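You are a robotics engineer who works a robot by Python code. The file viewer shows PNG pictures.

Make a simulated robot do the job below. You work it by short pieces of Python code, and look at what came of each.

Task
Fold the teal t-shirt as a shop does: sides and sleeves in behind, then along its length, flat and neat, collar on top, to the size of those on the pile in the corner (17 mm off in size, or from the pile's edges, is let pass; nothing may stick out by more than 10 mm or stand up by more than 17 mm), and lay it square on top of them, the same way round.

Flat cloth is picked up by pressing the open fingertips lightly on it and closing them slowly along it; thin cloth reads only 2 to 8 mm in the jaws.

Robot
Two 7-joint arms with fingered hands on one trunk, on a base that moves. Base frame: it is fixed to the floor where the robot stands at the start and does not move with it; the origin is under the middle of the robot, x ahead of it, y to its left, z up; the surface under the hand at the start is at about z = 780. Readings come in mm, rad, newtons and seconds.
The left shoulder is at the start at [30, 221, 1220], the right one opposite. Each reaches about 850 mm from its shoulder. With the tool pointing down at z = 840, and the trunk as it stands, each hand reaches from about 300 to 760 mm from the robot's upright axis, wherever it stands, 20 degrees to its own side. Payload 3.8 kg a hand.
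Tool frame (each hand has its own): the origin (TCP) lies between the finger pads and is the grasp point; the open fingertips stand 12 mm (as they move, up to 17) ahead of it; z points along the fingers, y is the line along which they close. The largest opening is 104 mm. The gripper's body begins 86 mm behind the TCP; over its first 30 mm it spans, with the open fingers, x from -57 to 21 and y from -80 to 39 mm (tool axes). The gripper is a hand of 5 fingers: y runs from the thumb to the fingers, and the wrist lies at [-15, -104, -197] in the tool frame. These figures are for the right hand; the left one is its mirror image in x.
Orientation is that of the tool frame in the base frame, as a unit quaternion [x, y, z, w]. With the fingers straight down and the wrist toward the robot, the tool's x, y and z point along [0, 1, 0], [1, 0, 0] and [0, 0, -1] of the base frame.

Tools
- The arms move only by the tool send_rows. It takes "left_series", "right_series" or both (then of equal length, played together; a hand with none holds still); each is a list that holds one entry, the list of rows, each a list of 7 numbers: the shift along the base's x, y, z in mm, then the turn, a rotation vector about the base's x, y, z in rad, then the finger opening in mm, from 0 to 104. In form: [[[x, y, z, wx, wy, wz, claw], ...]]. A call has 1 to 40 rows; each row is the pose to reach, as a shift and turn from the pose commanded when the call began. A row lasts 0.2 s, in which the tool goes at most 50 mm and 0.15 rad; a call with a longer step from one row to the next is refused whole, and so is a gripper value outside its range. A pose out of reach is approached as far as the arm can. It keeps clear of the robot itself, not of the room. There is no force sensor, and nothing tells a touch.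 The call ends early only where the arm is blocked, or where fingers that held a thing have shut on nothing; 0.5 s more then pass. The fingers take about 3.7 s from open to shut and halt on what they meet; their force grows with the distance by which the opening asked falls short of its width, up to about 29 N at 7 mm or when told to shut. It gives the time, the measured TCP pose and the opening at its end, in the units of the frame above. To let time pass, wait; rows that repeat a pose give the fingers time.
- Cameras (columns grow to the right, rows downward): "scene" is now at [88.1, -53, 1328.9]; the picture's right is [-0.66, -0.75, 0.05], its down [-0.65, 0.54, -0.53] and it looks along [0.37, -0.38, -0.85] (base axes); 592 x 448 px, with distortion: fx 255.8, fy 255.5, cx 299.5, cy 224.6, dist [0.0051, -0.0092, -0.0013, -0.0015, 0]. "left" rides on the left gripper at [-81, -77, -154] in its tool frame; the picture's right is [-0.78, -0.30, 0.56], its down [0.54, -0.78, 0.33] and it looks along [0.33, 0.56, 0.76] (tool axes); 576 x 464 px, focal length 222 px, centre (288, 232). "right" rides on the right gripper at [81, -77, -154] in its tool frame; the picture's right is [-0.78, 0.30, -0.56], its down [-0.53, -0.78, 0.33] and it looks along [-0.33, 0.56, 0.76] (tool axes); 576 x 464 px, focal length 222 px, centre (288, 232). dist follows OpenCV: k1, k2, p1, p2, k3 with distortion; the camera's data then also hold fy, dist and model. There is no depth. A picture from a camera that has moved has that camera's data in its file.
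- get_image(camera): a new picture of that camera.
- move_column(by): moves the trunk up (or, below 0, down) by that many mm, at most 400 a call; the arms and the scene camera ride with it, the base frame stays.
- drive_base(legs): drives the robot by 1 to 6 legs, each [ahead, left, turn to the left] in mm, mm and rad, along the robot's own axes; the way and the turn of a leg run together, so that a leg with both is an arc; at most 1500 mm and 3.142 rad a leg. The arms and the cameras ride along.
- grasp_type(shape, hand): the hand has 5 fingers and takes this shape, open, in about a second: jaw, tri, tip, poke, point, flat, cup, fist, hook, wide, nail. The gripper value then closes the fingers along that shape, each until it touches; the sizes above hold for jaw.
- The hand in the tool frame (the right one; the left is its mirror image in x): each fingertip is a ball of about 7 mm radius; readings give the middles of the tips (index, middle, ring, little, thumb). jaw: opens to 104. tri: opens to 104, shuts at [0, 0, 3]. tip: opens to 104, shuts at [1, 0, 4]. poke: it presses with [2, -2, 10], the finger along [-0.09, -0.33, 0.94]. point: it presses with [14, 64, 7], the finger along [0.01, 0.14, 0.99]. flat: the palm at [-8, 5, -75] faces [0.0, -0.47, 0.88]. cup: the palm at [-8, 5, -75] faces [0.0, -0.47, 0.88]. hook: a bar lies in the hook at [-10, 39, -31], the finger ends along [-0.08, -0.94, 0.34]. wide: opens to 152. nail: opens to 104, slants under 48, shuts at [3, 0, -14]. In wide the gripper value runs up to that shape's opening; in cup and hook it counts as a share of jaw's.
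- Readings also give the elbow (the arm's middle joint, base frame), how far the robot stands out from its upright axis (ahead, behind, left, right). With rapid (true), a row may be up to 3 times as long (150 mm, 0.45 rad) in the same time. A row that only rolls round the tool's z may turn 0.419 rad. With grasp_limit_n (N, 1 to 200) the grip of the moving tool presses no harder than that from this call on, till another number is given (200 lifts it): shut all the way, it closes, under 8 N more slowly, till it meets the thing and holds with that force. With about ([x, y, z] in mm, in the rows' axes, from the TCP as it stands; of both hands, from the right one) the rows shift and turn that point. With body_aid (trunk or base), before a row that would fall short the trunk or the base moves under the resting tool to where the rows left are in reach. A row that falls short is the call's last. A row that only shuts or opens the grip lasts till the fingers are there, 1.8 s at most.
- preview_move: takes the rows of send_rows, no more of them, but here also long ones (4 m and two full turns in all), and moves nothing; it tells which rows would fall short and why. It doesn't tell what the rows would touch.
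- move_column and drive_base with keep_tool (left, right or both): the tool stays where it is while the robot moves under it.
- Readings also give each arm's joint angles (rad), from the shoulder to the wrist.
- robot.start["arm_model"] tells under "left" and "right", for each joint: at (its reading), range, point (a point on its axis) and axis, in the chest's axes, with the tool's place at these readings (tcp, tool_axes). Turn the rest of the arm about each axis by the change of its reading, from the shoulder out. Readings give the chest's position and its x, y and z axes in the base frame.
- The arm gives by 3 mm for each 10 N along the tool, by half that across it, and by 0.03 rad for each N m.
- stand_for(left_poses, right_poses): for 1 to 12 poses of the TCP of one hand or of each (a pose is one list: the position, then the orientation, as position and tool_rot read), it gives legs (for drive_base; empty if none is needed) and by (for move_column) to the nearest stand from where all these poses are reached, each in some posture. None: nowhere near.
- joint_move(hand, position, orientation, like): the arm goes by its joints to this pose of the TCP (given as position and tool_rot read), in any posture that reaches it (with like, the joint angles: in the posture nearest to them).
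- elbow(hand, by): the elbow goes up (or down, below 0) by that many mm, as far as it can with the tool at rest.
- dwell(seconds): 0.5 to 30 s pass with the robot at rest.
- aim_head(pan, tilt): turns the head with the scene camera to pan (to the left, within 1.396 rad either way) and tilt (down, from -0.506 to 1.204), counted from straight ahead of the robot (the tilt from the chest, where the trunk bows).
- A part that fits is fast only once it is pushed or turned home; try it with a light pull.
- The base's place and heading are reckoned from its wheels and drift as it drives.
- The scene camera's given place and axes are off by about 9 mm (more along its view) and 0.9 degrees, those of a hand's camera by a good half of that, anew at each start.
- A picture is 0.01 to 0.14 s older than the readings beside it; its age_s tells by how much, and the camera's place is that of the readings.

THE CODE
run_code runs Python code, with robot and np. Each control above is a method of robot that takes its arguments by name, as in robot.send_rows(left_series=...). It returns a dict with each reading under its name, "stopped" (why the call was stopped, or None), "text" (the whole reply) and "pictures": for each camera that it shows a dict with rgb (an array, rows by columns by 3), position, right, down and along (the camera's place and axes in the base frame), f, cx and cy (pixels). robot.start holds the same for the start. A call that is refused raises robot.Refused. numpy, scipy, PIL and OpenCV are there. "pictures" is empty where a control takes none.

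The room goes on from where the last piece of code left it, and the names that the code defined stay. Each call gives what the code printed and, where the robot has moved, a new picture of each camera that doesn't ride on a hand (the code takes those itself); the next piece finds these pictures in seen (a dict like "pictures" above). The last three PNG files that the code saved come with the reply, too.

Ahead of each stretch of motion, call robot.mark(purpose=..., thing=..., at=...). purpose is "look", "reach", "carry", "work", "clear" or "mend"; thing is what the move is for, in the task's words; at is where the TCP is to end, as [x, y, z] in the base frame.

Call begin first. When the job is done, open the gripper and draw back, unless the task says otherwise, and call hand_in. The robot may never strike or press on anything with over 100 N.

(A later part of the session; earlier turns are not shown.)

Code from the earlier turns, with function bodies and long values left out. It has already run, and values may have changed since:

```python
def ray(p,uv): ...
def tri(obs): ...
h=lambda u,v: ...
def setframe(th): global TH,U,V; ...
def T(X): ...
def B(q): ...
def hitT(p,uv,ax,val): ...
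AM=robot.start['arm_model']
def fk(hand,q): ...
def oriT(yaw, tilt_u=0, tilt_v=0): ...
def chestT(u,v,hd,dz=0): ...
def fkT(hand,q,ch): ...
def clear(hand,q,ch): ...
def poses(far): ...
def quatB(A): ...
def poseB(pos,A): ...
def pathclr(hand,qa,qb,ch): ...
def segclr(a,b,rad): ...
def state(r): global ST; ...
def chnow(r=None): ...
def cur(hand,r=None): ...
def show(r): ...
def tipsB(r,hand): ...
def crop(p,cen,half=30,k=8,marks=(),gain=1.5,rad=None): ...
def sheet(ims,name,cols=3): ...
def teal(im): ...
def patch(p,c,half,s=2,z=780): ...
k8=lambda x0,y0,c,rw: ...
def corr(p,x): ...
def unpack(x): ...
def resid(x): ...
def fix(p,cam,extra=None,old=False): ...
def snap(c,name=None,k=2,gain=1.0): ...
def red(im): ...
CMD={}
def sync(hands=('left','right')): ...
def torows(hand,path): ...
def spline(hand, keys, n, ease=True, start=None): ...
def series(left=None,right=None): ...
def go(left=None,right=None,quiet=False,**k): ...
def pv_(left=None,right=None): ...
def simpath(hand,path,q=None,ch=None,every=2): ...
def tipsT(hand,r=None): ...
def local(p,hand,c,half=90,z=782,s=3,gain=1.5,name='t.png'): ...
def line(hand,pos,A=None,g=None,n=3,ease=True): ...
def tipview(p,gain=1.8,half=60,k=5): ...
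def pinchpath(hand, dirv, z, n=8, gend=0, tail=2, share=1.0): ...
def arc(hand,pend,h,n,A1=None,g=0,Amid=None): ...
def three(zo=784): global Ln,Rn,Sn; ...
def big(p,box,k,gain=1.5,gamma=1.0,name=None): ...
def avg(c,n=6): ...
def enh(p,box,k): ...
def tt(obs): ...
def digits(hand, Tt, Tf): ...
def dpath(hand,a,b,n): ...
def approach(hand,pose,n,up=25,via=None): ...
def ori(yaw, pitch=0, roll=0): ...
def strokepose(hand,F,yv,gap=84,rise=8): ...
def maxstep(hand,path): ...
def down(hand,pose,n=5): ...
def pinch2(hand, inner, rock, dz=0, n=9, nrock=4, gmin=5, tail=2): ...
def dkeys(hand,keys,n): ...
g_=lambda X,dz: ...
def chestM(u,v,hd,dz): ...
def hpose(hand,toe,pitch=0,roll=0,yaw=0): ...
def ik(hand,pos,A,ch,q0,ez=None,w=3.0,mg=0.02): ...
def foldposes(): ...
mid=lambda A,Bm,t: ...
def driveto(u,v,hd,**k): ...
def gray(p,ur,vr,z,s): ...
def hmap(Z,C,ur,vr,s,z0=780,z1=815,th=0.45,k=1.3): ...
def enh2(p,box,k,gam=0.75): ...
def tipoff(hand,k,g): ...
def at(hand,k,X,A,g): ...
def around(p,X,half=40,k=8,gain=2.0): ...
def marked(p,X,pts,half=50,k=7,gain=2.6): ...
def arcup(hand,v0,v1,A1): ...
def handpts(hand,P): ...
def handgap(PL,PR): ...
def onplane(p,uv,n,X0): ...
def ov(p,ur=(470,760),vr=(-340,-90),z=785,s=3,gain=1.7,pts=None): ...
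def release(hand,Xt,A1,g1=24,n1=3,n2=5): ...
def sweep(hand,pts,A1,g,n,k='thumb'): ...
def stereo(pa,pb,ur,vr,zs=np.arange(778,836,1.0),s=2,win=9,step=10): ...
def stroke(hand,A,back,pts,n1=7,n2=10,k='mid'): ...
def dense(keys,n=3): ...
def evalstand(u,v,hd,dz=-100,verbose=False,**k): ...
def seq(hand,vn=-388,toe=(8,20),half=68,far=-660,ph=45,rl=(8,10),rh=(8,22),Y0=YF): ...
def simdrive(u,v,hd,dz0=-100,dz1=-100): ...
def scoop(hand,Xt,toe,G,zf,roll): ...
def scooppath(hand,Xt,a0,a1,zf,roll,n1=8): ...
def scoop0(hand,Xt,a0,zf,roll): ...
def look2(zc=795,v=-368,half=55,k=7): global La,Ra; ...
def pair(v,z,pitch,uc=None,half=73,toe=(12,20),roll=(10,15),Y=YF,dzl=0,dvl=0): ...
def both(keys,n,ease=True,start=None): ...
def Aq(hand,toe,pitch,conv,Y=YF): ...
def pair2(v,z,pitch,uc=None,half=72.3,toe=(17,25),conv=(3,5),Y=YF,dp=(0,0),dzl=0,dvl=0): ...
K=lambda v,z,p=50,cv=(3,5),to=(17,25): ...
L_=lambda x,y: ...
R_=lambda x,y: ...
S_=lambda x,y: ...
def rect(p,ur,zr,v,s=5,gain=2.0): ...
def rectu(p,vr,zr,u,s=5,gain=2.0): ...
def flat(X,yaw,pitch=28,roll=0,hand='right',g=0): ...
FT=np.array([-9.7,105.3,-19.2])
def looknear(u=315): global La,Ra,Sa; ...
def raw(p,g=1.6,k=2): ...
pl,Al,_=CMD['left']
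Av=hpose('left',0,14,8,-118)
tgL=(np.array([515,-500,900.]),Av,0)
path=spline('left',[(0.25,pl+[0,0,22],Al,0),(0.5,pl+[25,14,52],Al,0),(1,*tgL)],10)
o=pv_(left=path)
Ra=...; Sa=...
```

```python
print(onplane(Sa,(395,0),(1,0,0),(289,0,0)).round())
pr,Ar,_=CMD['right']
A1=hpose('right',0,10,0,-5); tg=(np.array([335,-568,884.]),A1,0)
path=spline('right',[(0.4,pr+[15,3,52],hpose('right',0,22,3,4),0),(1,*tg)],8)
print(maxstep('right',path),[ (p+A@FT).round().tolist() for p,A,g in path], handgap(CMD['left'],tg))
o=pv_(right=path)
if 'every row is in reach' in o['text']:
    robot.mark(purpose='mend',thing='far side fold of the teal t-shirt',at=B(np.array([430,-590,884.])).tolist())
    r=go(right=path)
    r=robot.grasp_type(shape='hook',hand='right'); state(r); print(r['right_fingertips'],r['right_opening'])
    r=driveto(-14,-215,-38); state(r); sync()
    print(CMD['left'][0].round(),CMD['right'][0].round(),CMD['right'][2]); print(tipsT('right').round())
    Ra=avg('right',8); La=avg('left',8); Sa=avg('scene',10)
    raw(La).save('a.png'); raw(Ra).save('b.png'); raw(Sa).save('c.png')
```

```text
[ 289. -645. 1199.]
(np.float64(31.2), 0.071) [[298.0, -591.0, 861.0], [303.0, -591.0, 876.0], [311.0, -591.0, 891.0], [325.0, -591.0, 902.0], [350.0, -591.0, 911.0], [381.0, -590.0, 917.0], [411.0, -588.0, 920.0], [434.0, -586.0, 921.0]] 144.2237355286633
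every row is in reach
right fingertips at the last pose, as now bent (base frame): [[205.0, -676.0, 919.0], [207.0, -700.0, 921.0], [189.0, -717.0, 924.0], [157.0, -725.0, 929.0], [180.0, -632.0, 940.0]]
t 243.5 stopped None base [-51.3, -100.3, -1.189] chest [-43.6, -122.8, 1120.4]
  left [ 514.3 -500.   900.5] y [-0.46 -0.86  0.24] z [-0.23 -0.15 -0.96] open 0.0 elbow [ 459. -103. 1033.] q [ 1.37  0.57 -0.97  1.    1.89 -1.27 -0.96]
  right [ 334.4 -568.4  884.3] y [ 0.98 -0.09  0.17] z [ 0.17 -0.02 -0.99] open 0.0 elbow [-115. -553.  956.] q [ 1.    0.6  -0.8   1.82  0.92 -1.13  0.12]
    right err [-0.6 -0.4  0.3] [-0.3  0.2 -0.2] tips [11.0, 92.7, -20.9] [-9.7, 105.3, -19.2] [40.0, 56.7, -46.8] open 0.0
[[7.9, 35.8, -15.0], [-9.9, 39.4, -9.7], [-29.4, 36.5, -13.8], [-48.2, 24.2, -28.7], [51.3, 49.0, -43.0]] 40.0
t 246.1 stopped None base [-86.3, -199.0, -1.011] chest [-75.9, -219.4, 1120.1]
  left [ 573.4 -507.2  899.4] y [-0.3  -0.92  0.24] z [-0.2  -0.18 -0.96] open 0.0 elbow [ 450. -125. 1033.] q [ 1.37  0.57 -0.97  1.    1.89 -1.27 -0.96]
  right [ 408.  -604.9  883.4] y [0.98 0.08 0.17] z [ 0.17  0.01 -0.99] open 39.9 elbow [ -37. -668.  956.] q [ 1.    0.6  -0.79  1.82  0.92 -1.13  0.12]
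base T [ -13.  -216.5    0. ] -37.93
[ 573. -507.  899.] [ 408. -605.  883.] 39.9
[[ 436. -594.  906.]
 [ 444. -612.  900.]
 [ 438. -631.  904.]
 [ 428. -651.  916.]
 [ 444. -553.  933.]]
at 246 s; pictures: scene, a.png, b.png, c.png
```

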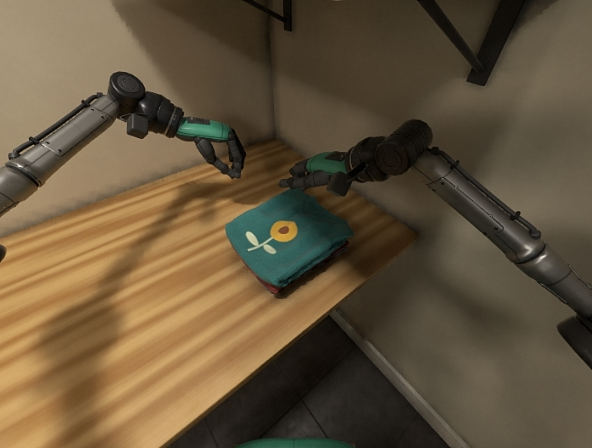

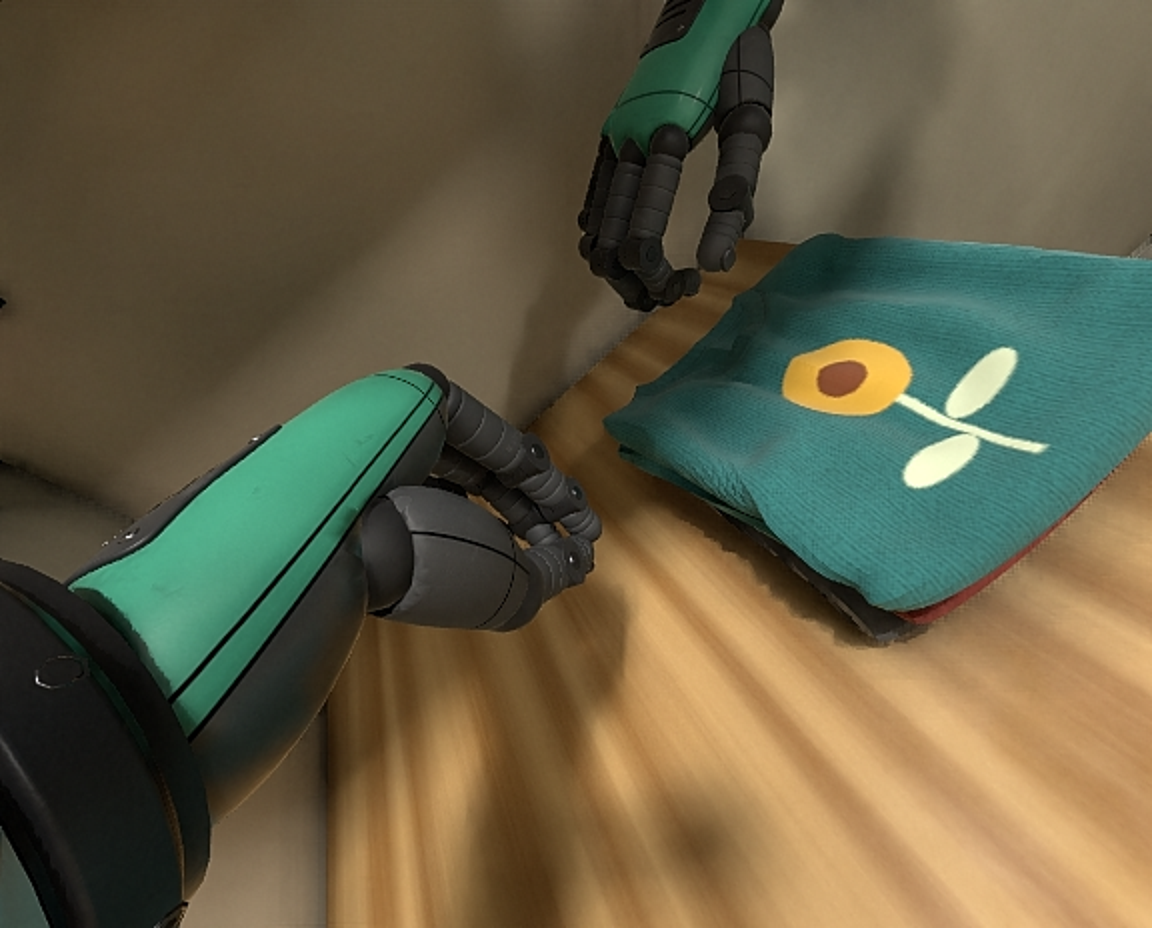

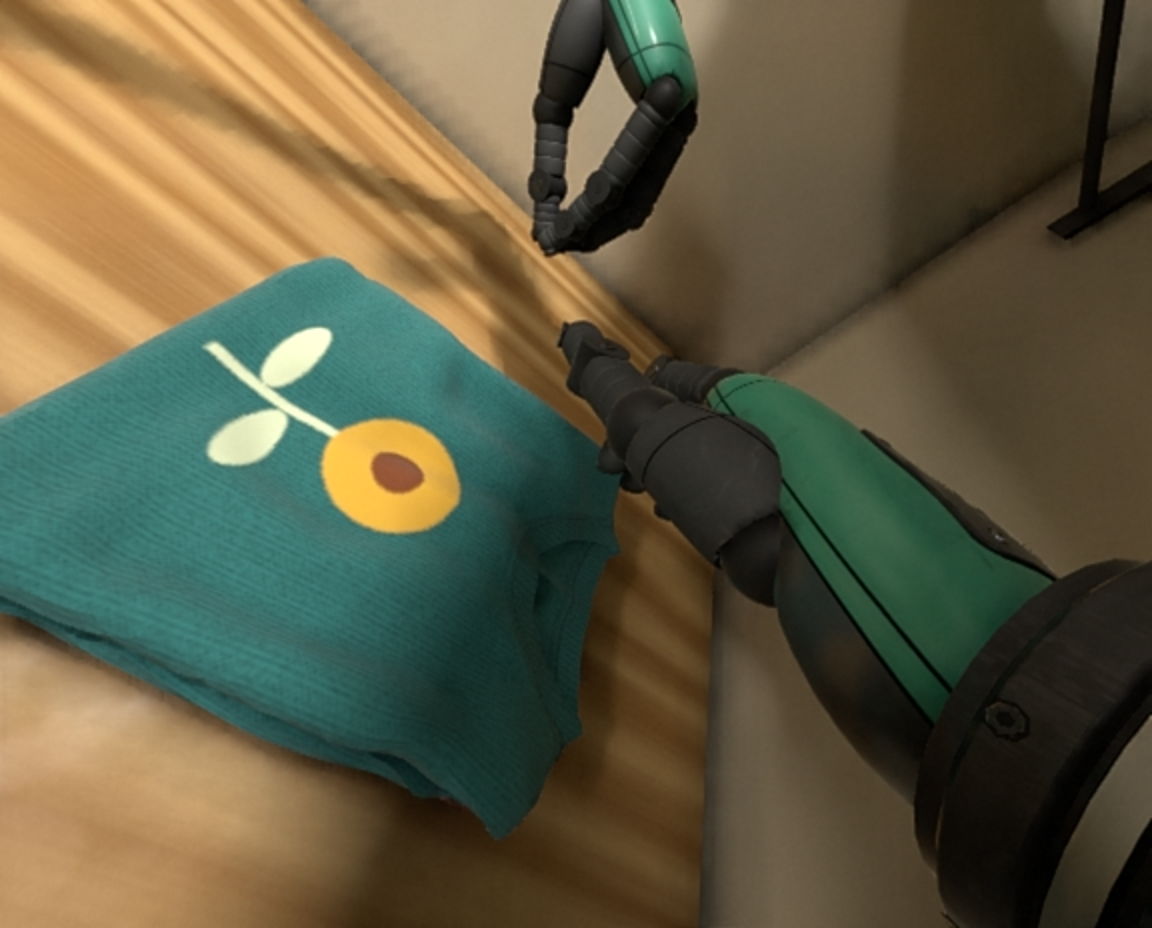

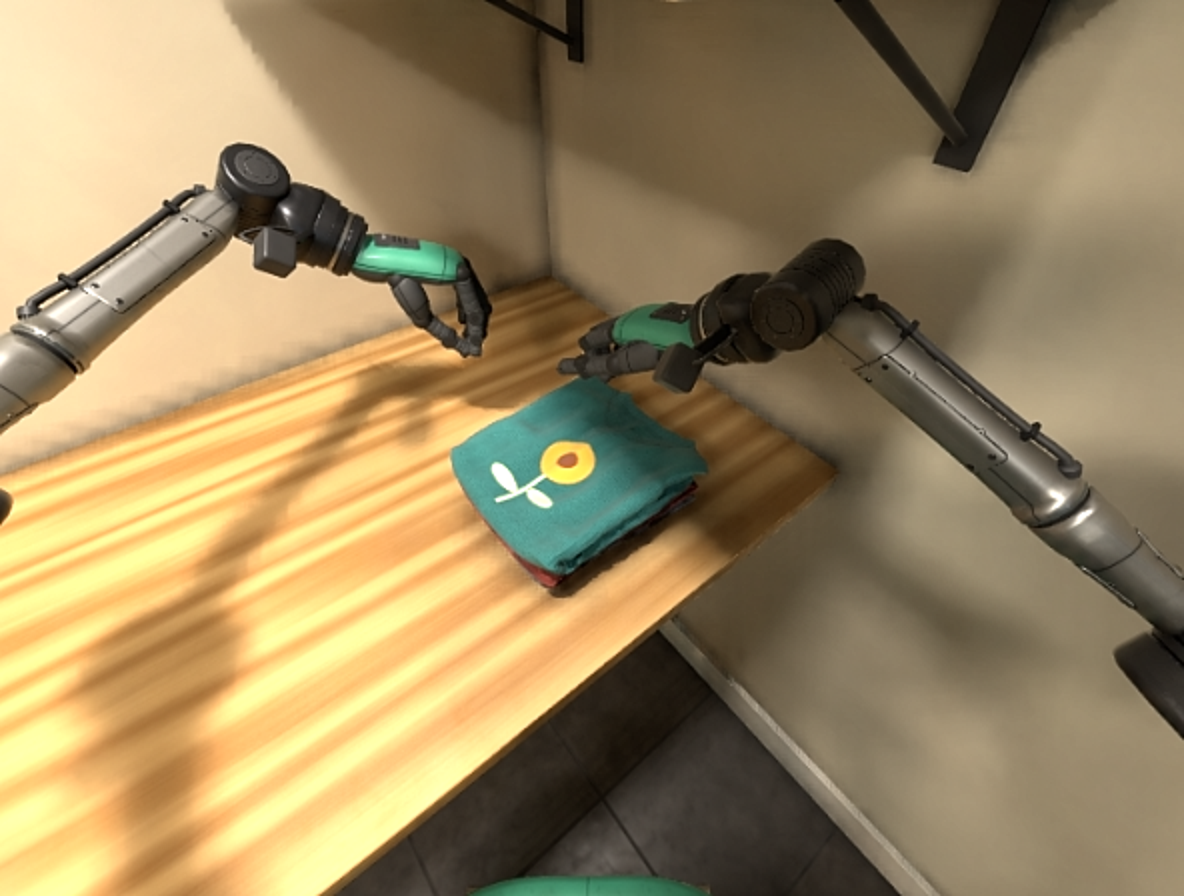

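```python
L2,R2,S2=La,Ra,Sa
sheet([rectu(La,(-690,-400),(780,885),510,5,2.6)],'a.png',1)
sheet([ov(La,z=843,ur=(280,540),vr=(-680,-400),s=3,gain=2.4),ov(Ra,z=843,ur=(280,540),vr=(-680,-400),s=3,gain=2.4)],'b.png',2)
sheet([around(La,(505,-550,835),85,10,2.6)],'c.png',1)
```

```text
at 246 s; pictures: a.png, b.png, c.png
```

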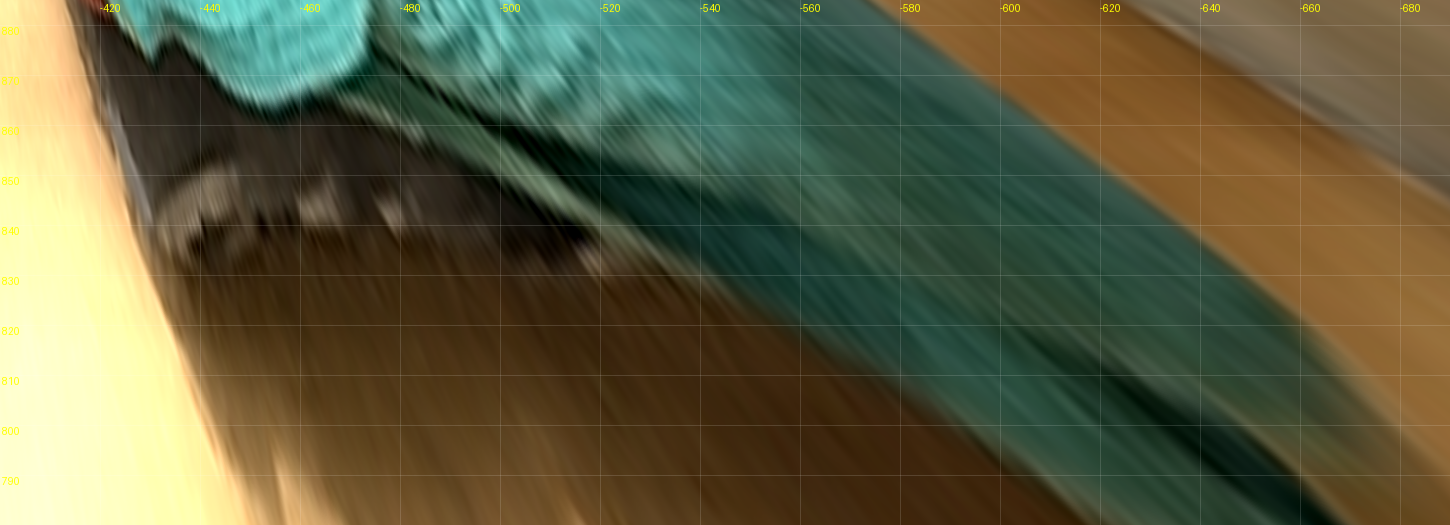

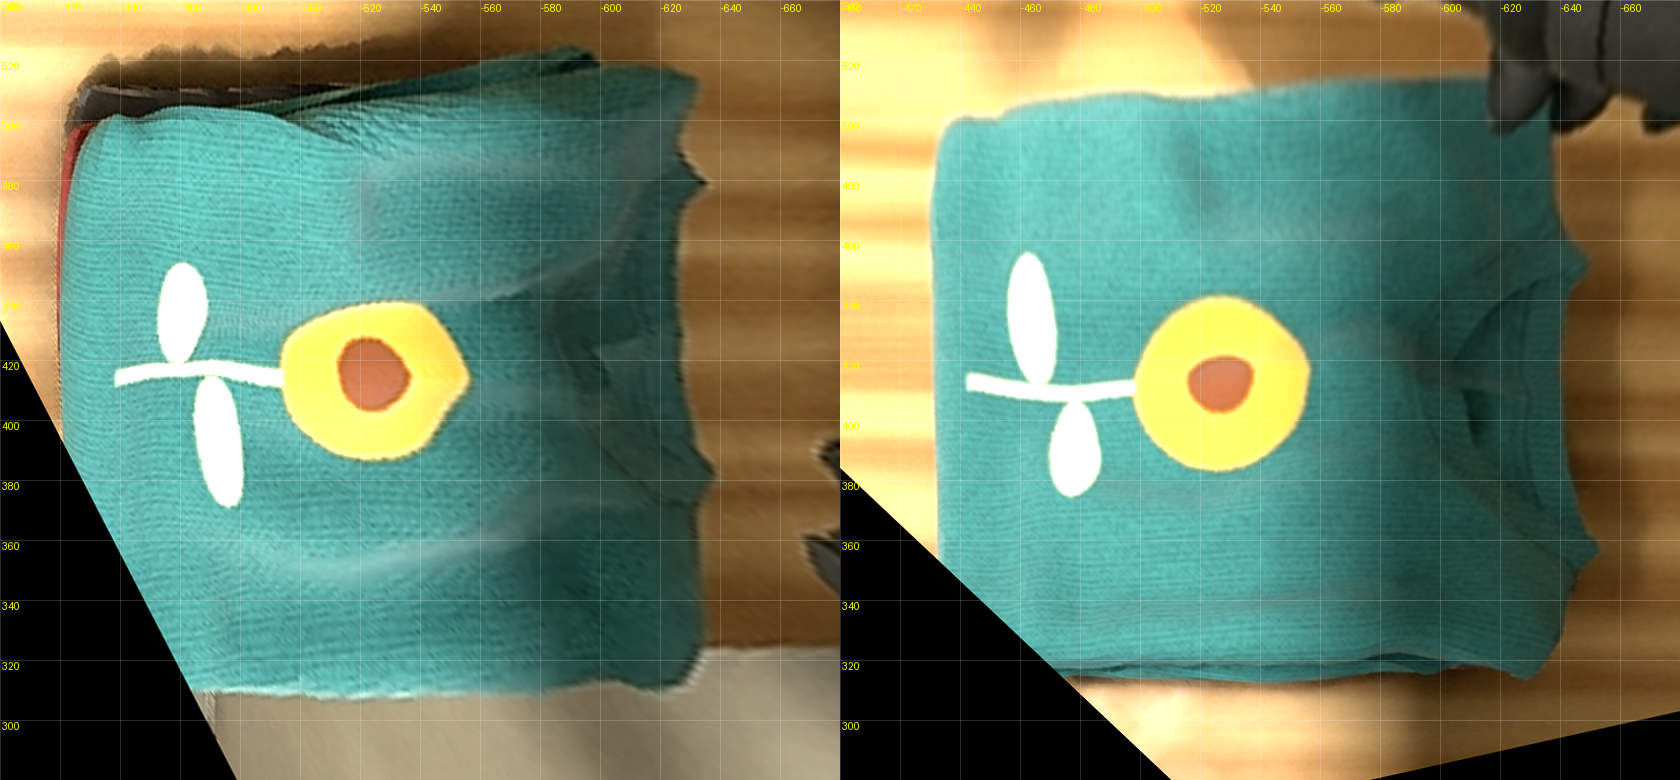

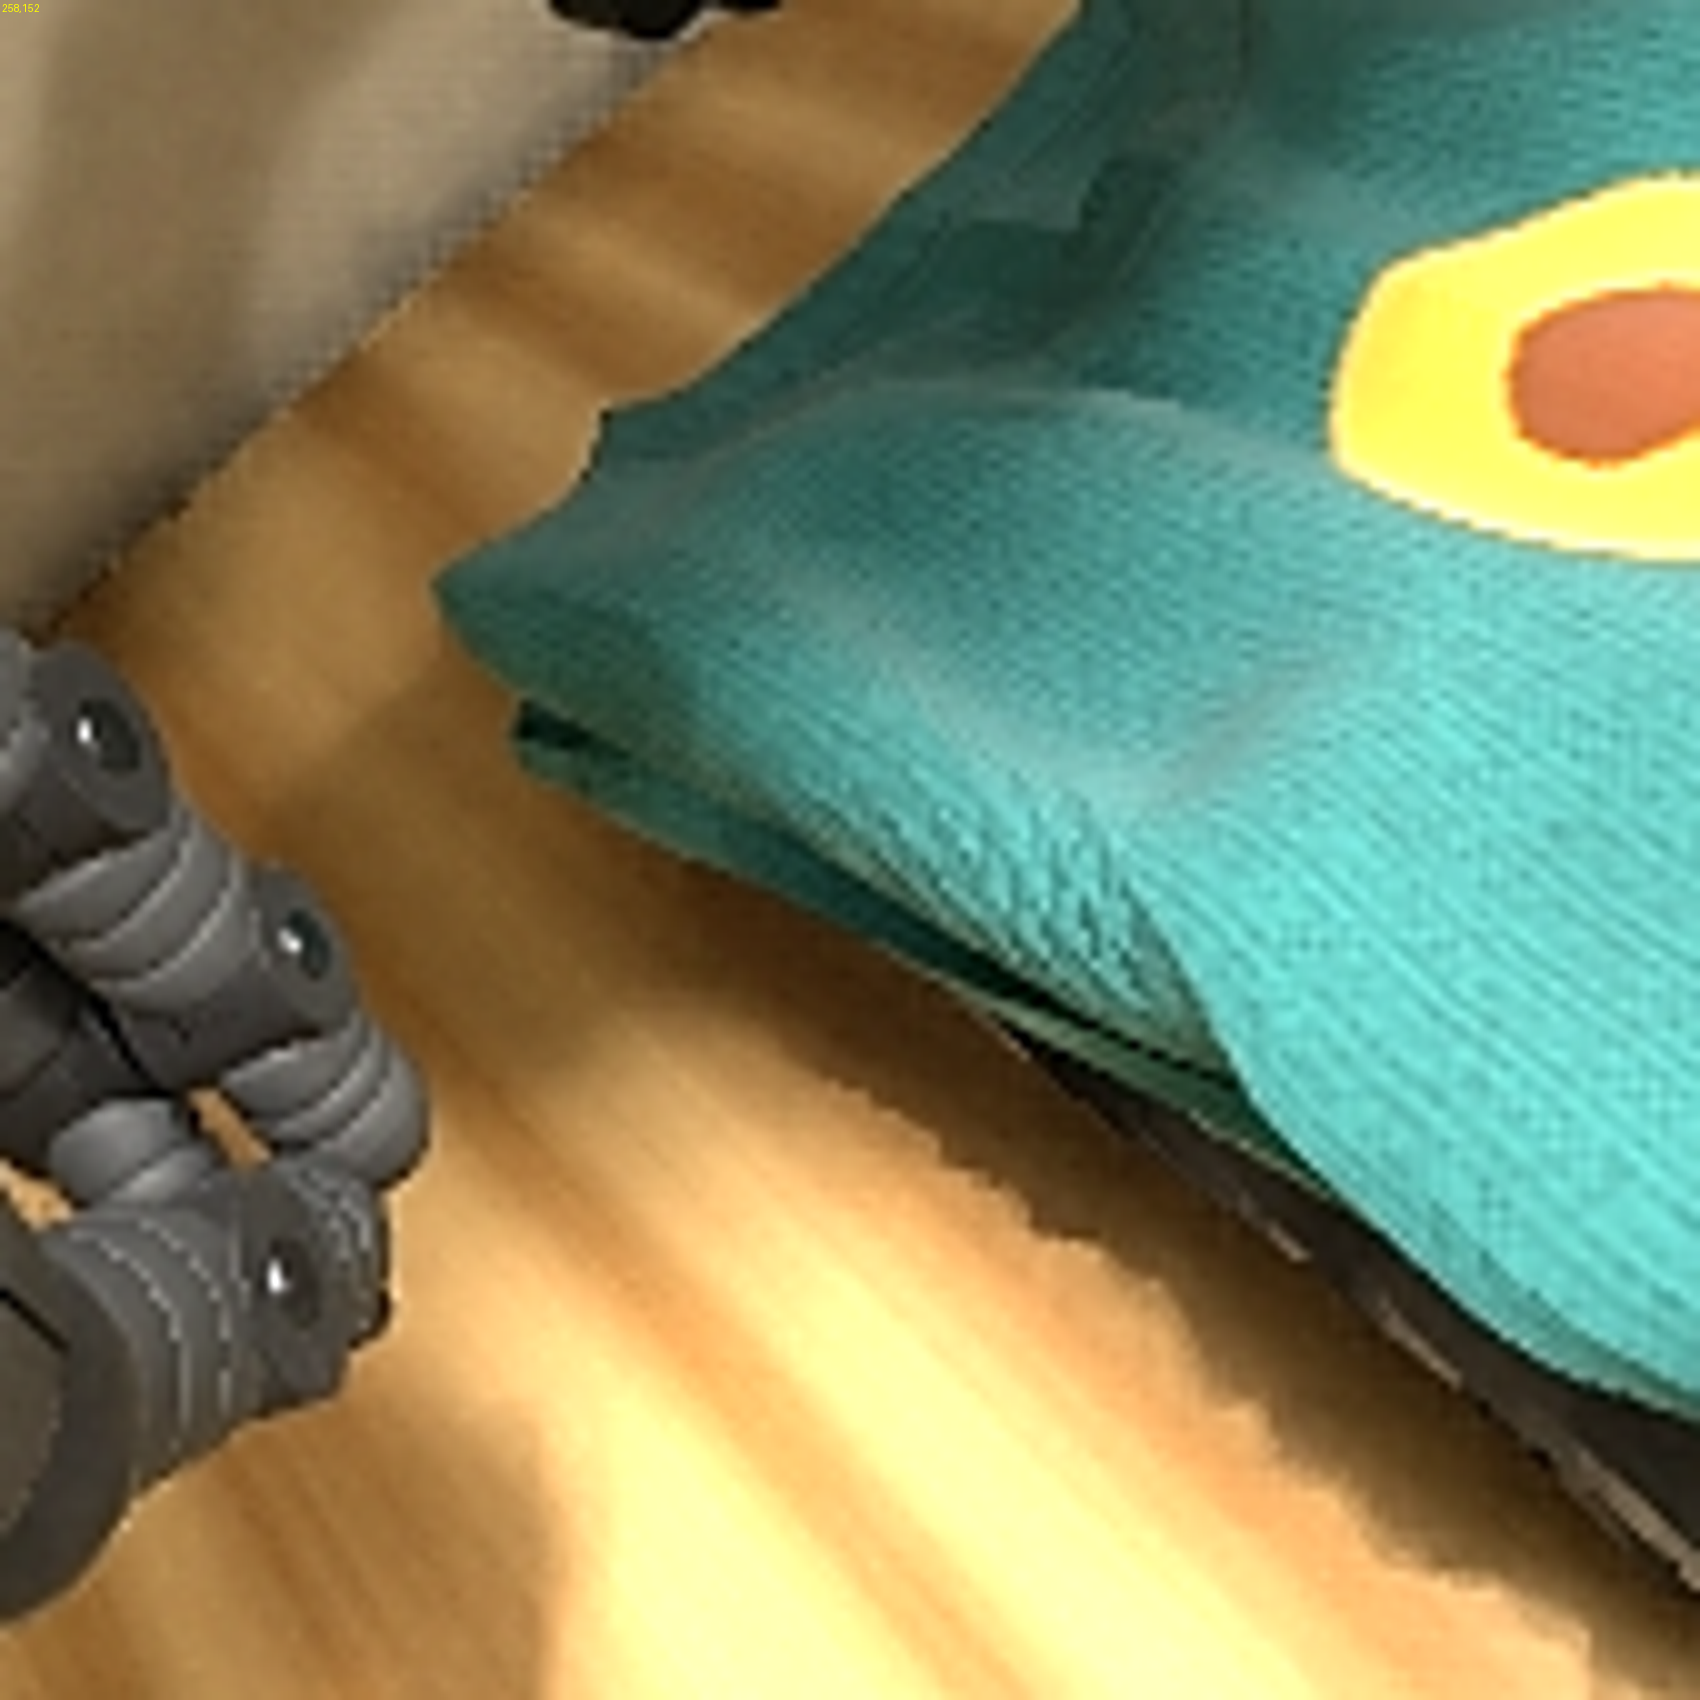

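```python
HT=np.array([-9.9,39.4,-9.7])
HK=np.array([[7.9,35.8,-15.0],[-9.9,39.4,-9.7],[-29.4,36.5,-13.8],[-48.2,24.2,-28.7],[51.3,49.0,-43.0]])
def hook(X,yaw,pitch=0,roll=0):
    A=hpose('right',0,pitch,roll,yaw); return (np.array(X,float)-A@HT,A,104)
CMD['right']=(CMD['right'][0],CMD['right'][1],104)
CMD['left']=(CMD['left'][0],CMD['left'][1],0)
P1=hook((538,-594,880),5,0,0); P2=hook((541,-593,828),5,-4,0)
print((HK@P2[1].T+P2[0]).round())
tgL=(np.array([612,-440,885.]),hpose('left',0,16,4,-112),0)
R=spline('right',[(0.6,*P1),(1,*P2)],9); L=spline('left',[(0.6,*tgL),(1,*tgL)],9)
print(maxstep('right',R),maxstep('left',L),[round(handgap(a,b)) for a,b in zip(L,R)])
print([(p+A@HT).round().tolist() for p,A,g in R])
o=pv_(left=L,right=R)
```

```text
[[ 536. -576.  834.]
 [ 541. -593.  828.]
 [ 540. -613.  832.]
 [ 531. -632.  848.]
 [ 548. -531.  861.]]
(np.float64(23.1), 0.04) (np.float64(20.1), 0.021) [109, 108, 109, 112, 114, 114, 117, 119, 119]
[[463.0, -608.0, 899.0], [485.0, -604.0, 897.0], [508.0, -600.0, 893.0], [527.0, -596.0, 888.0], [537.0, -594.0, 882.0], [539.0, -594.0, 872.0], [540.0, -593.0, 857.0], [541.0, -593.0, 840.0], [541.0, -593.0, 828.0]]
every row is in reach
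left fingertips at the last pose, as now bent (base frame): [[414.0, -622.0, 884.0], [429.0, -633.0, 884.0], [442.0, -644.0, 885.0], [455.0, -653.0, 896.0], [426.0, -619.0, 883.0]]
right fingertips at the last pose, as now bent (base frame): [[304.0, -723.0, 836.0], [303.0, -741.0, 829.0], [293.0, -757.0, 836.0], [279.0, -773.0, 850.0], [331.0, -688.0, 860.0]]
at 246 s; pictures: scene
```

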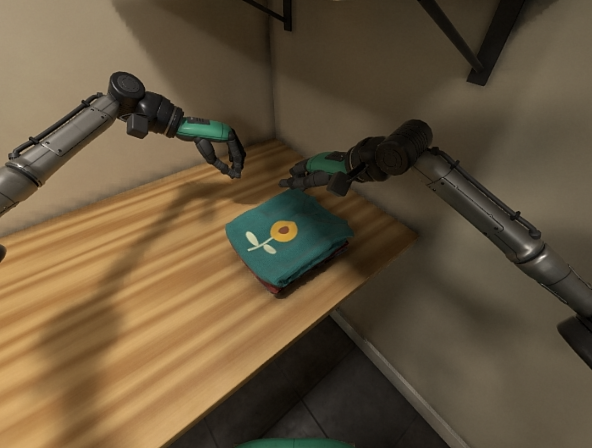

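```python
robot.mark(purpose='mend',thing='far side fold of the teal t-shirt',at=B(P2[0]).tolist())
r=go(left=L,right=R)
print(r['right_fingertips']); print(tipsT('right').round(1))
def lookfar():
    global Ra,La,Sa
    Ra=avg('right',8); La=avg('left',8); Sa=avg('scene',10)
    sheet([around(La,(505,-560,835),75,8,2.8)],'a.png',1)
    sheet([ov(La,z=830,ur=(280,570),vr=(-680,-400),s=3,gain=2.4,pts=list(tipsT('right'))),ov(Ra,z=843,ur=(280,570),vr=(-680,-400),s=3,gain=2.4,pts=list(tipsT('right')))],'b.png',2)
lookfar(); raw(Ra).save('c.png'); print(T(np.array(La['position'])),T(np.array(Ra['position'])))
```

```text
t 248.3 stopped None base [-86.2, -198.6, -1.011] chest [-75.7, -218.2, 1120.2]
  left [ 611.6 -439.2  885.8] y [-0.36 -0.89  0.28] z [-0.17 -0.23 -0.96] open 0.0 elbow [ 451.  -89. 1025.] q [ 1.3   0.68 -0.88  0.97  1.95 -1.36 -1.19]
  right [ 499.5 -585.7  821.7] y [ 0.99  0.09 -0.07] z [-0.07 -0.01 -1.  ] open 39.9 elbow [  83. -613.  980.] q [ 1.22  0.18 -0.95  1.18  0.88 -1.19 -0.  ]
    left err [-0.4  0.8  0.8] [ 0.1  0.3 -0. ] tips [-6.8, 5.6, 4.0] [10.6, 4.1, 3.1] [0.4, -2.8, 1.7] open 0.0
    right err [-0.8  1.   0.6] [-0.1 -0.2 -0. ] tips [8.1, 32.5, -17.4] [-10.6, 37.5, -9.9] [48.6, 47.8, -42.0] open 39.9
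[[8.1, 32.5, -17.4], [-10.6, 37.5, -9.9], [-28.6, 30.3, -15.8], [-47.6, 20.9, -29.8], [48.6, 47.8, -42.0]]
[[ 532.3 -574.7  836.9]
 [ 538.4 -592.9  829.1]
 [ 533.2 -611.4  835.5]
 [ 526.4 -631.1  850.1]
 [ 545.6 -532.8  860.3]]
[ 591.26842729 -306.57400043 1013.74054068] [ 425.81076805 -509.55778126  977.877382  ]
at 248 s; pictures: scene, a.png, b.png, c.png
```

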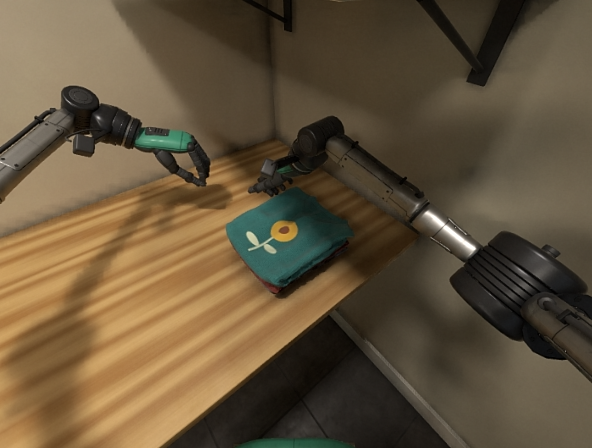

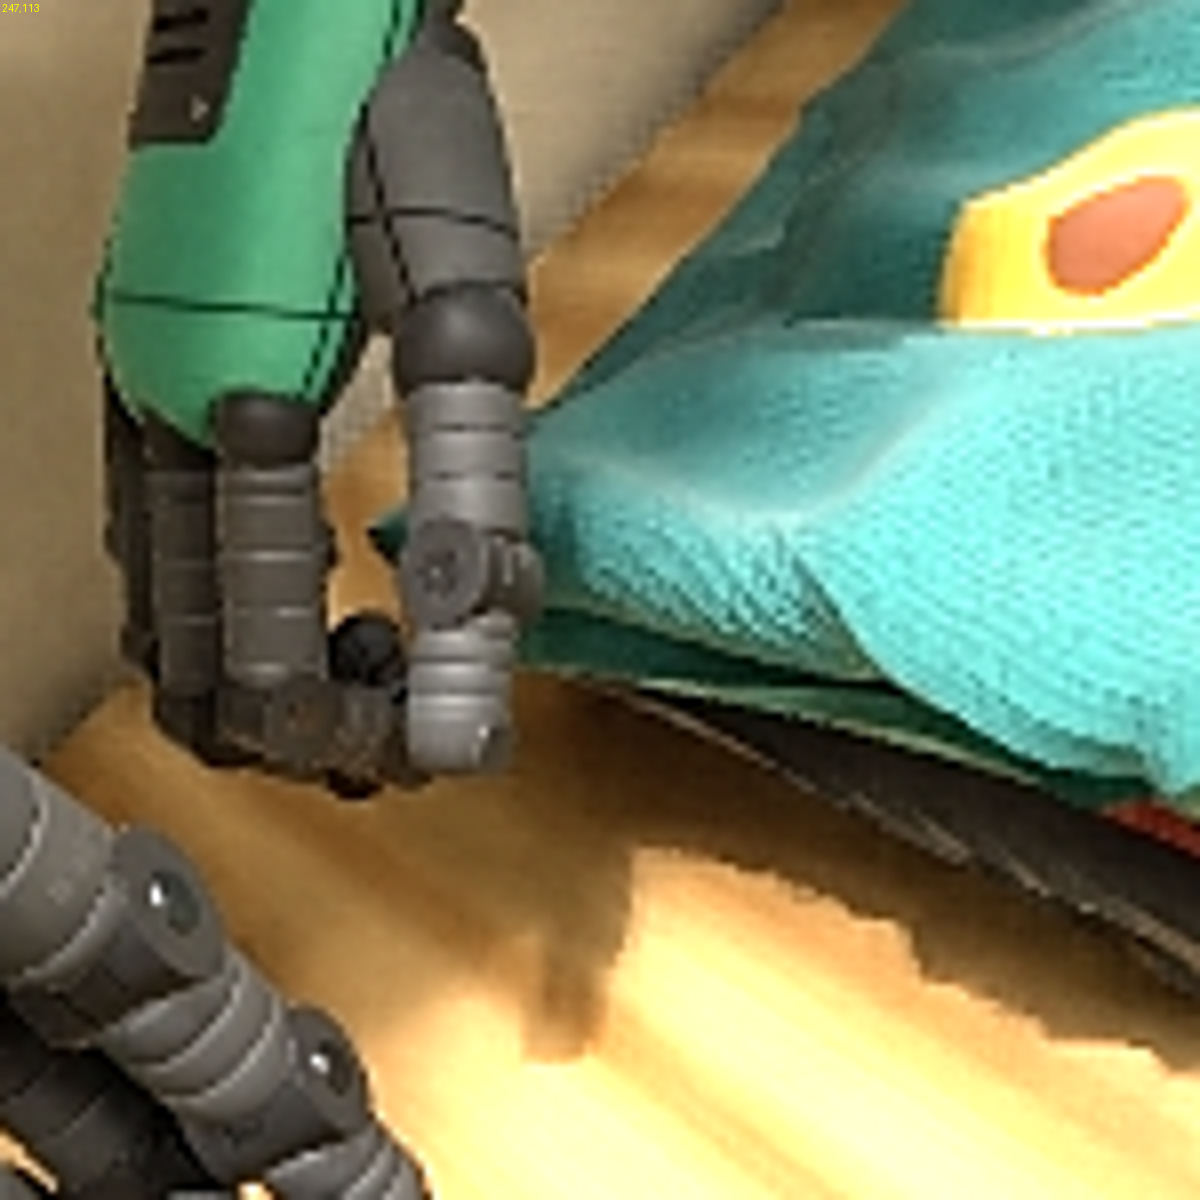

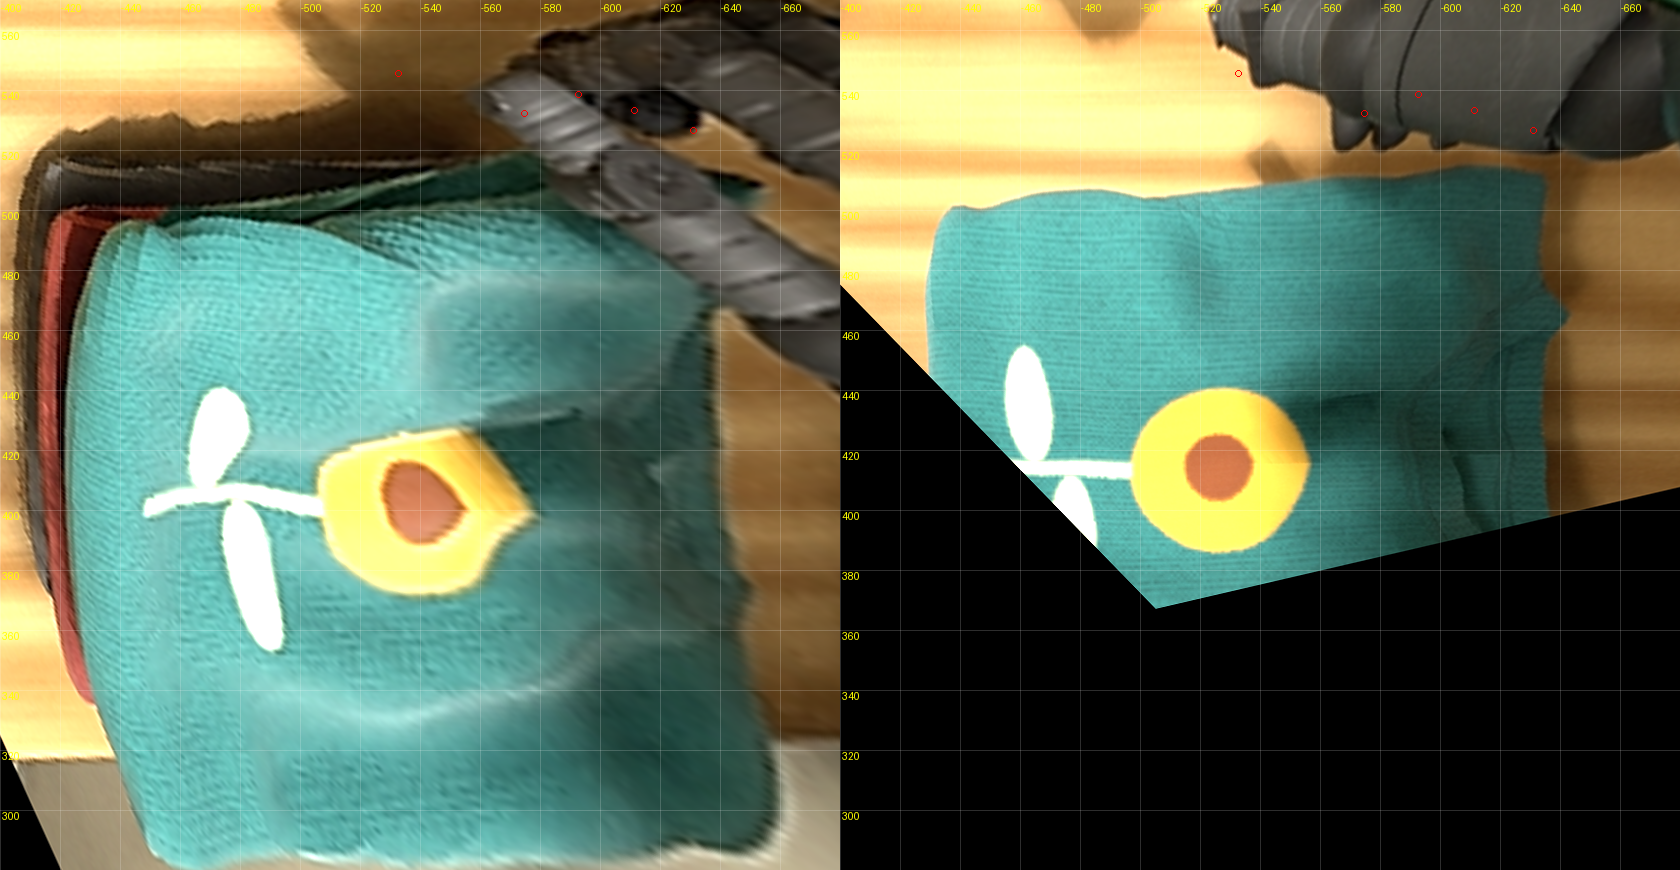

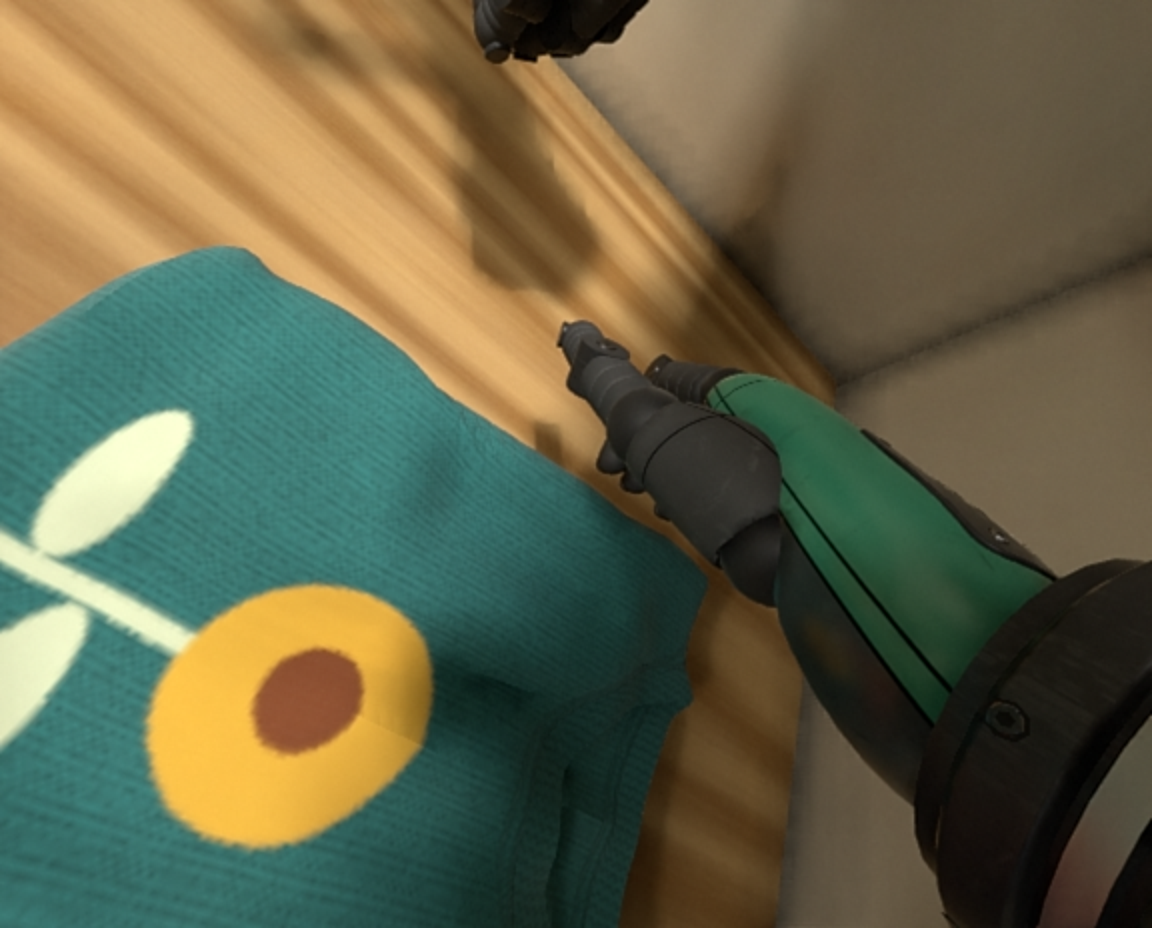

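```python
ims=[]
for z in (812,820,828):
    for p in (L2,La):
        ims.append(ov(p,z=z,ur=(470,545),vr=(-660,-420),s=3.5,gain=3.2))
sheet(ims,'a.png',2)
print(T(np.array(L2['position'])))
sheet([around(La,(515,-570,825),50,12,3.5)],'b.png',1)
```

```text
[ 551.81843618 -383.30391304 1035.56006174]
at 248 s; pictures: a.png, b.png
```

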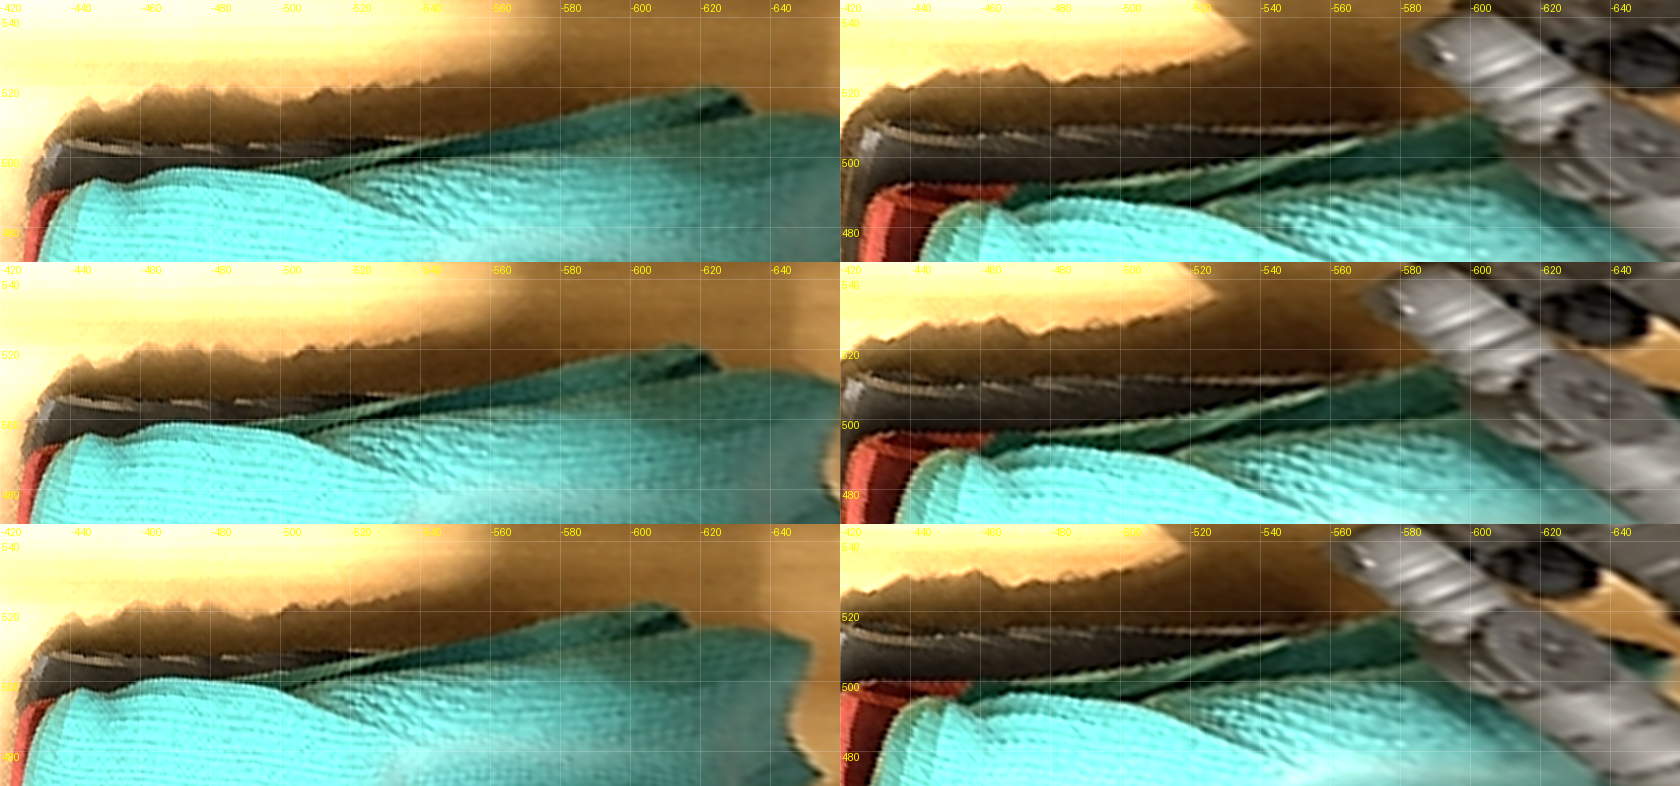

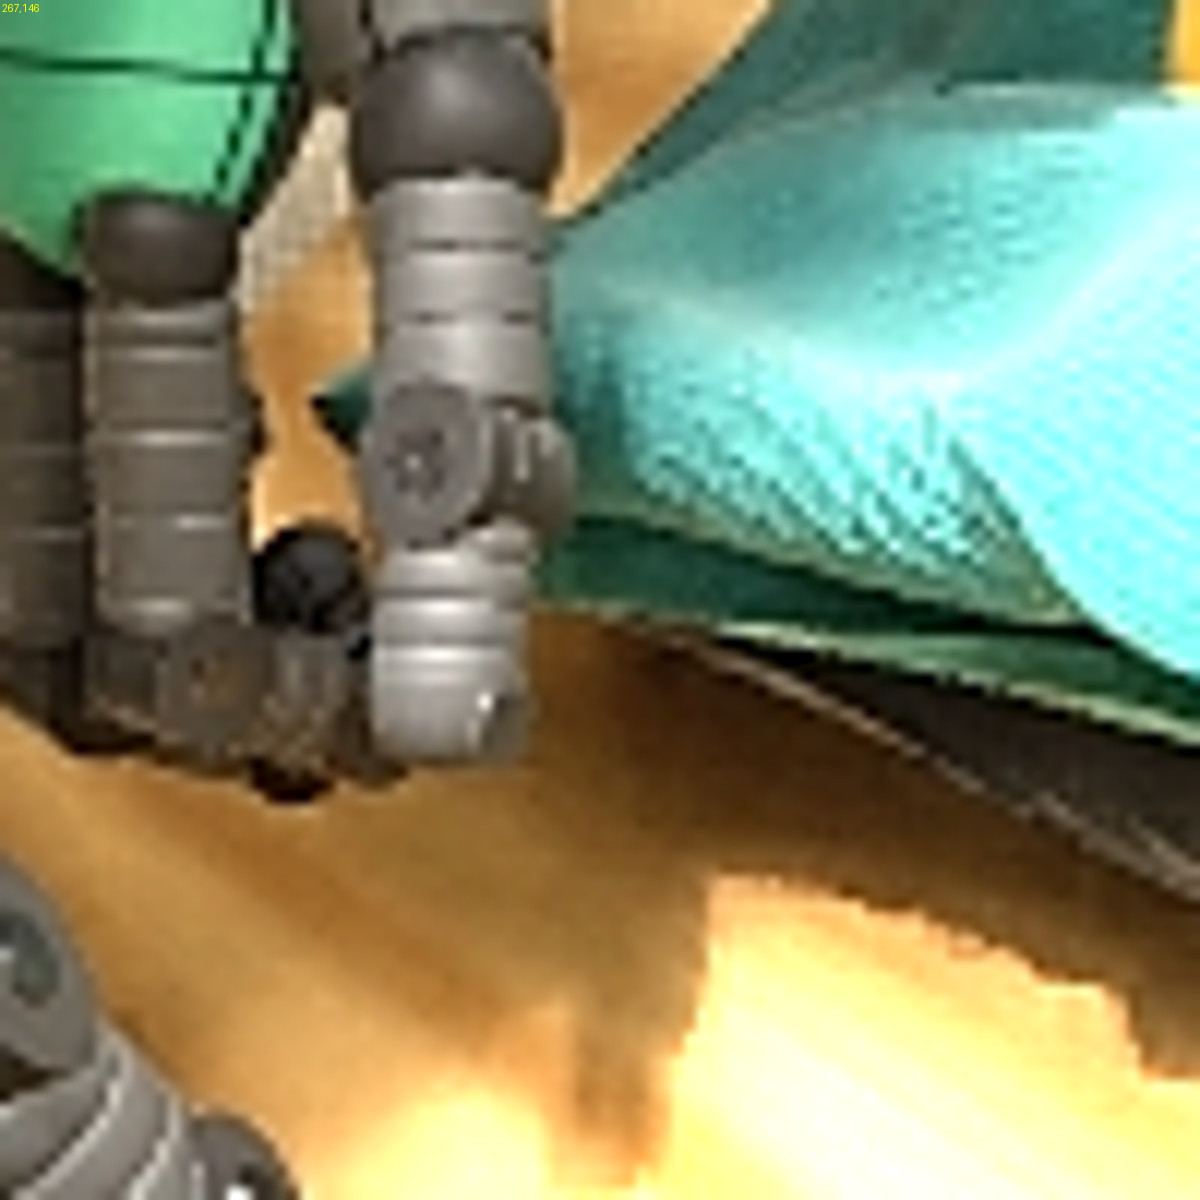

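```python
Lb,Rb,Sb=La,Ra,Sa
Pa=hook((531,-593,825),5,-4,0); Pb=hook((510,-595,826),4,-4,0)
robot.mark(purpose='mend',thing='far side fold of the teal t-shirt',at=B(Pb[0]).tolist())
r=go(right=spline('right',[(0.3,*Pa),(1,*Pb)],7))
print(tipsT('right').round(1)); lookfar(); raw(Ra).save('c.png')
```

```text
t 250.0 stopped None base [-86.2, -198.6, -1.011] chest [-75.7, -218.1, 1120.3]
  left [ 611.6 -439.1  885.8] y [-0.36 -0.89  0.28] z [-0.17 -0.23 -0.96] open 0.0 elbow [ 451.  -89. 1025.] q [ 1.3   0.68 -0.88  0.97  1.95 -1.36 -1.19]
  right [ 468.9 -587.   819.8] y [ 1.    0.07 -0.07] z [-0.07 -0.   -1.  ] open 39.9 elbow [  56. -628.  966.] q [ 1.15  0.28 -0.94  1.35  0.86 -1.23  0.07]
    right err [-0.6  0.9  0.7] [ 0.2  0.  -0.1] tips [8.1, 32.5, -17.4] [-10.6, 37.5, -9.9] [48.6, 47.8, -42.0] open 39.9
[[ 501.9 -576.7  834.9]
 [ 507.6 -595.1  827. ]
 [ 502.1 -613.5  833.3]
 [ 495.  -633.1  847.9]
 [ 516.1 -535.2  858.5]]
at 250 s; pictures: scene, a.png, b.png, c.png
```

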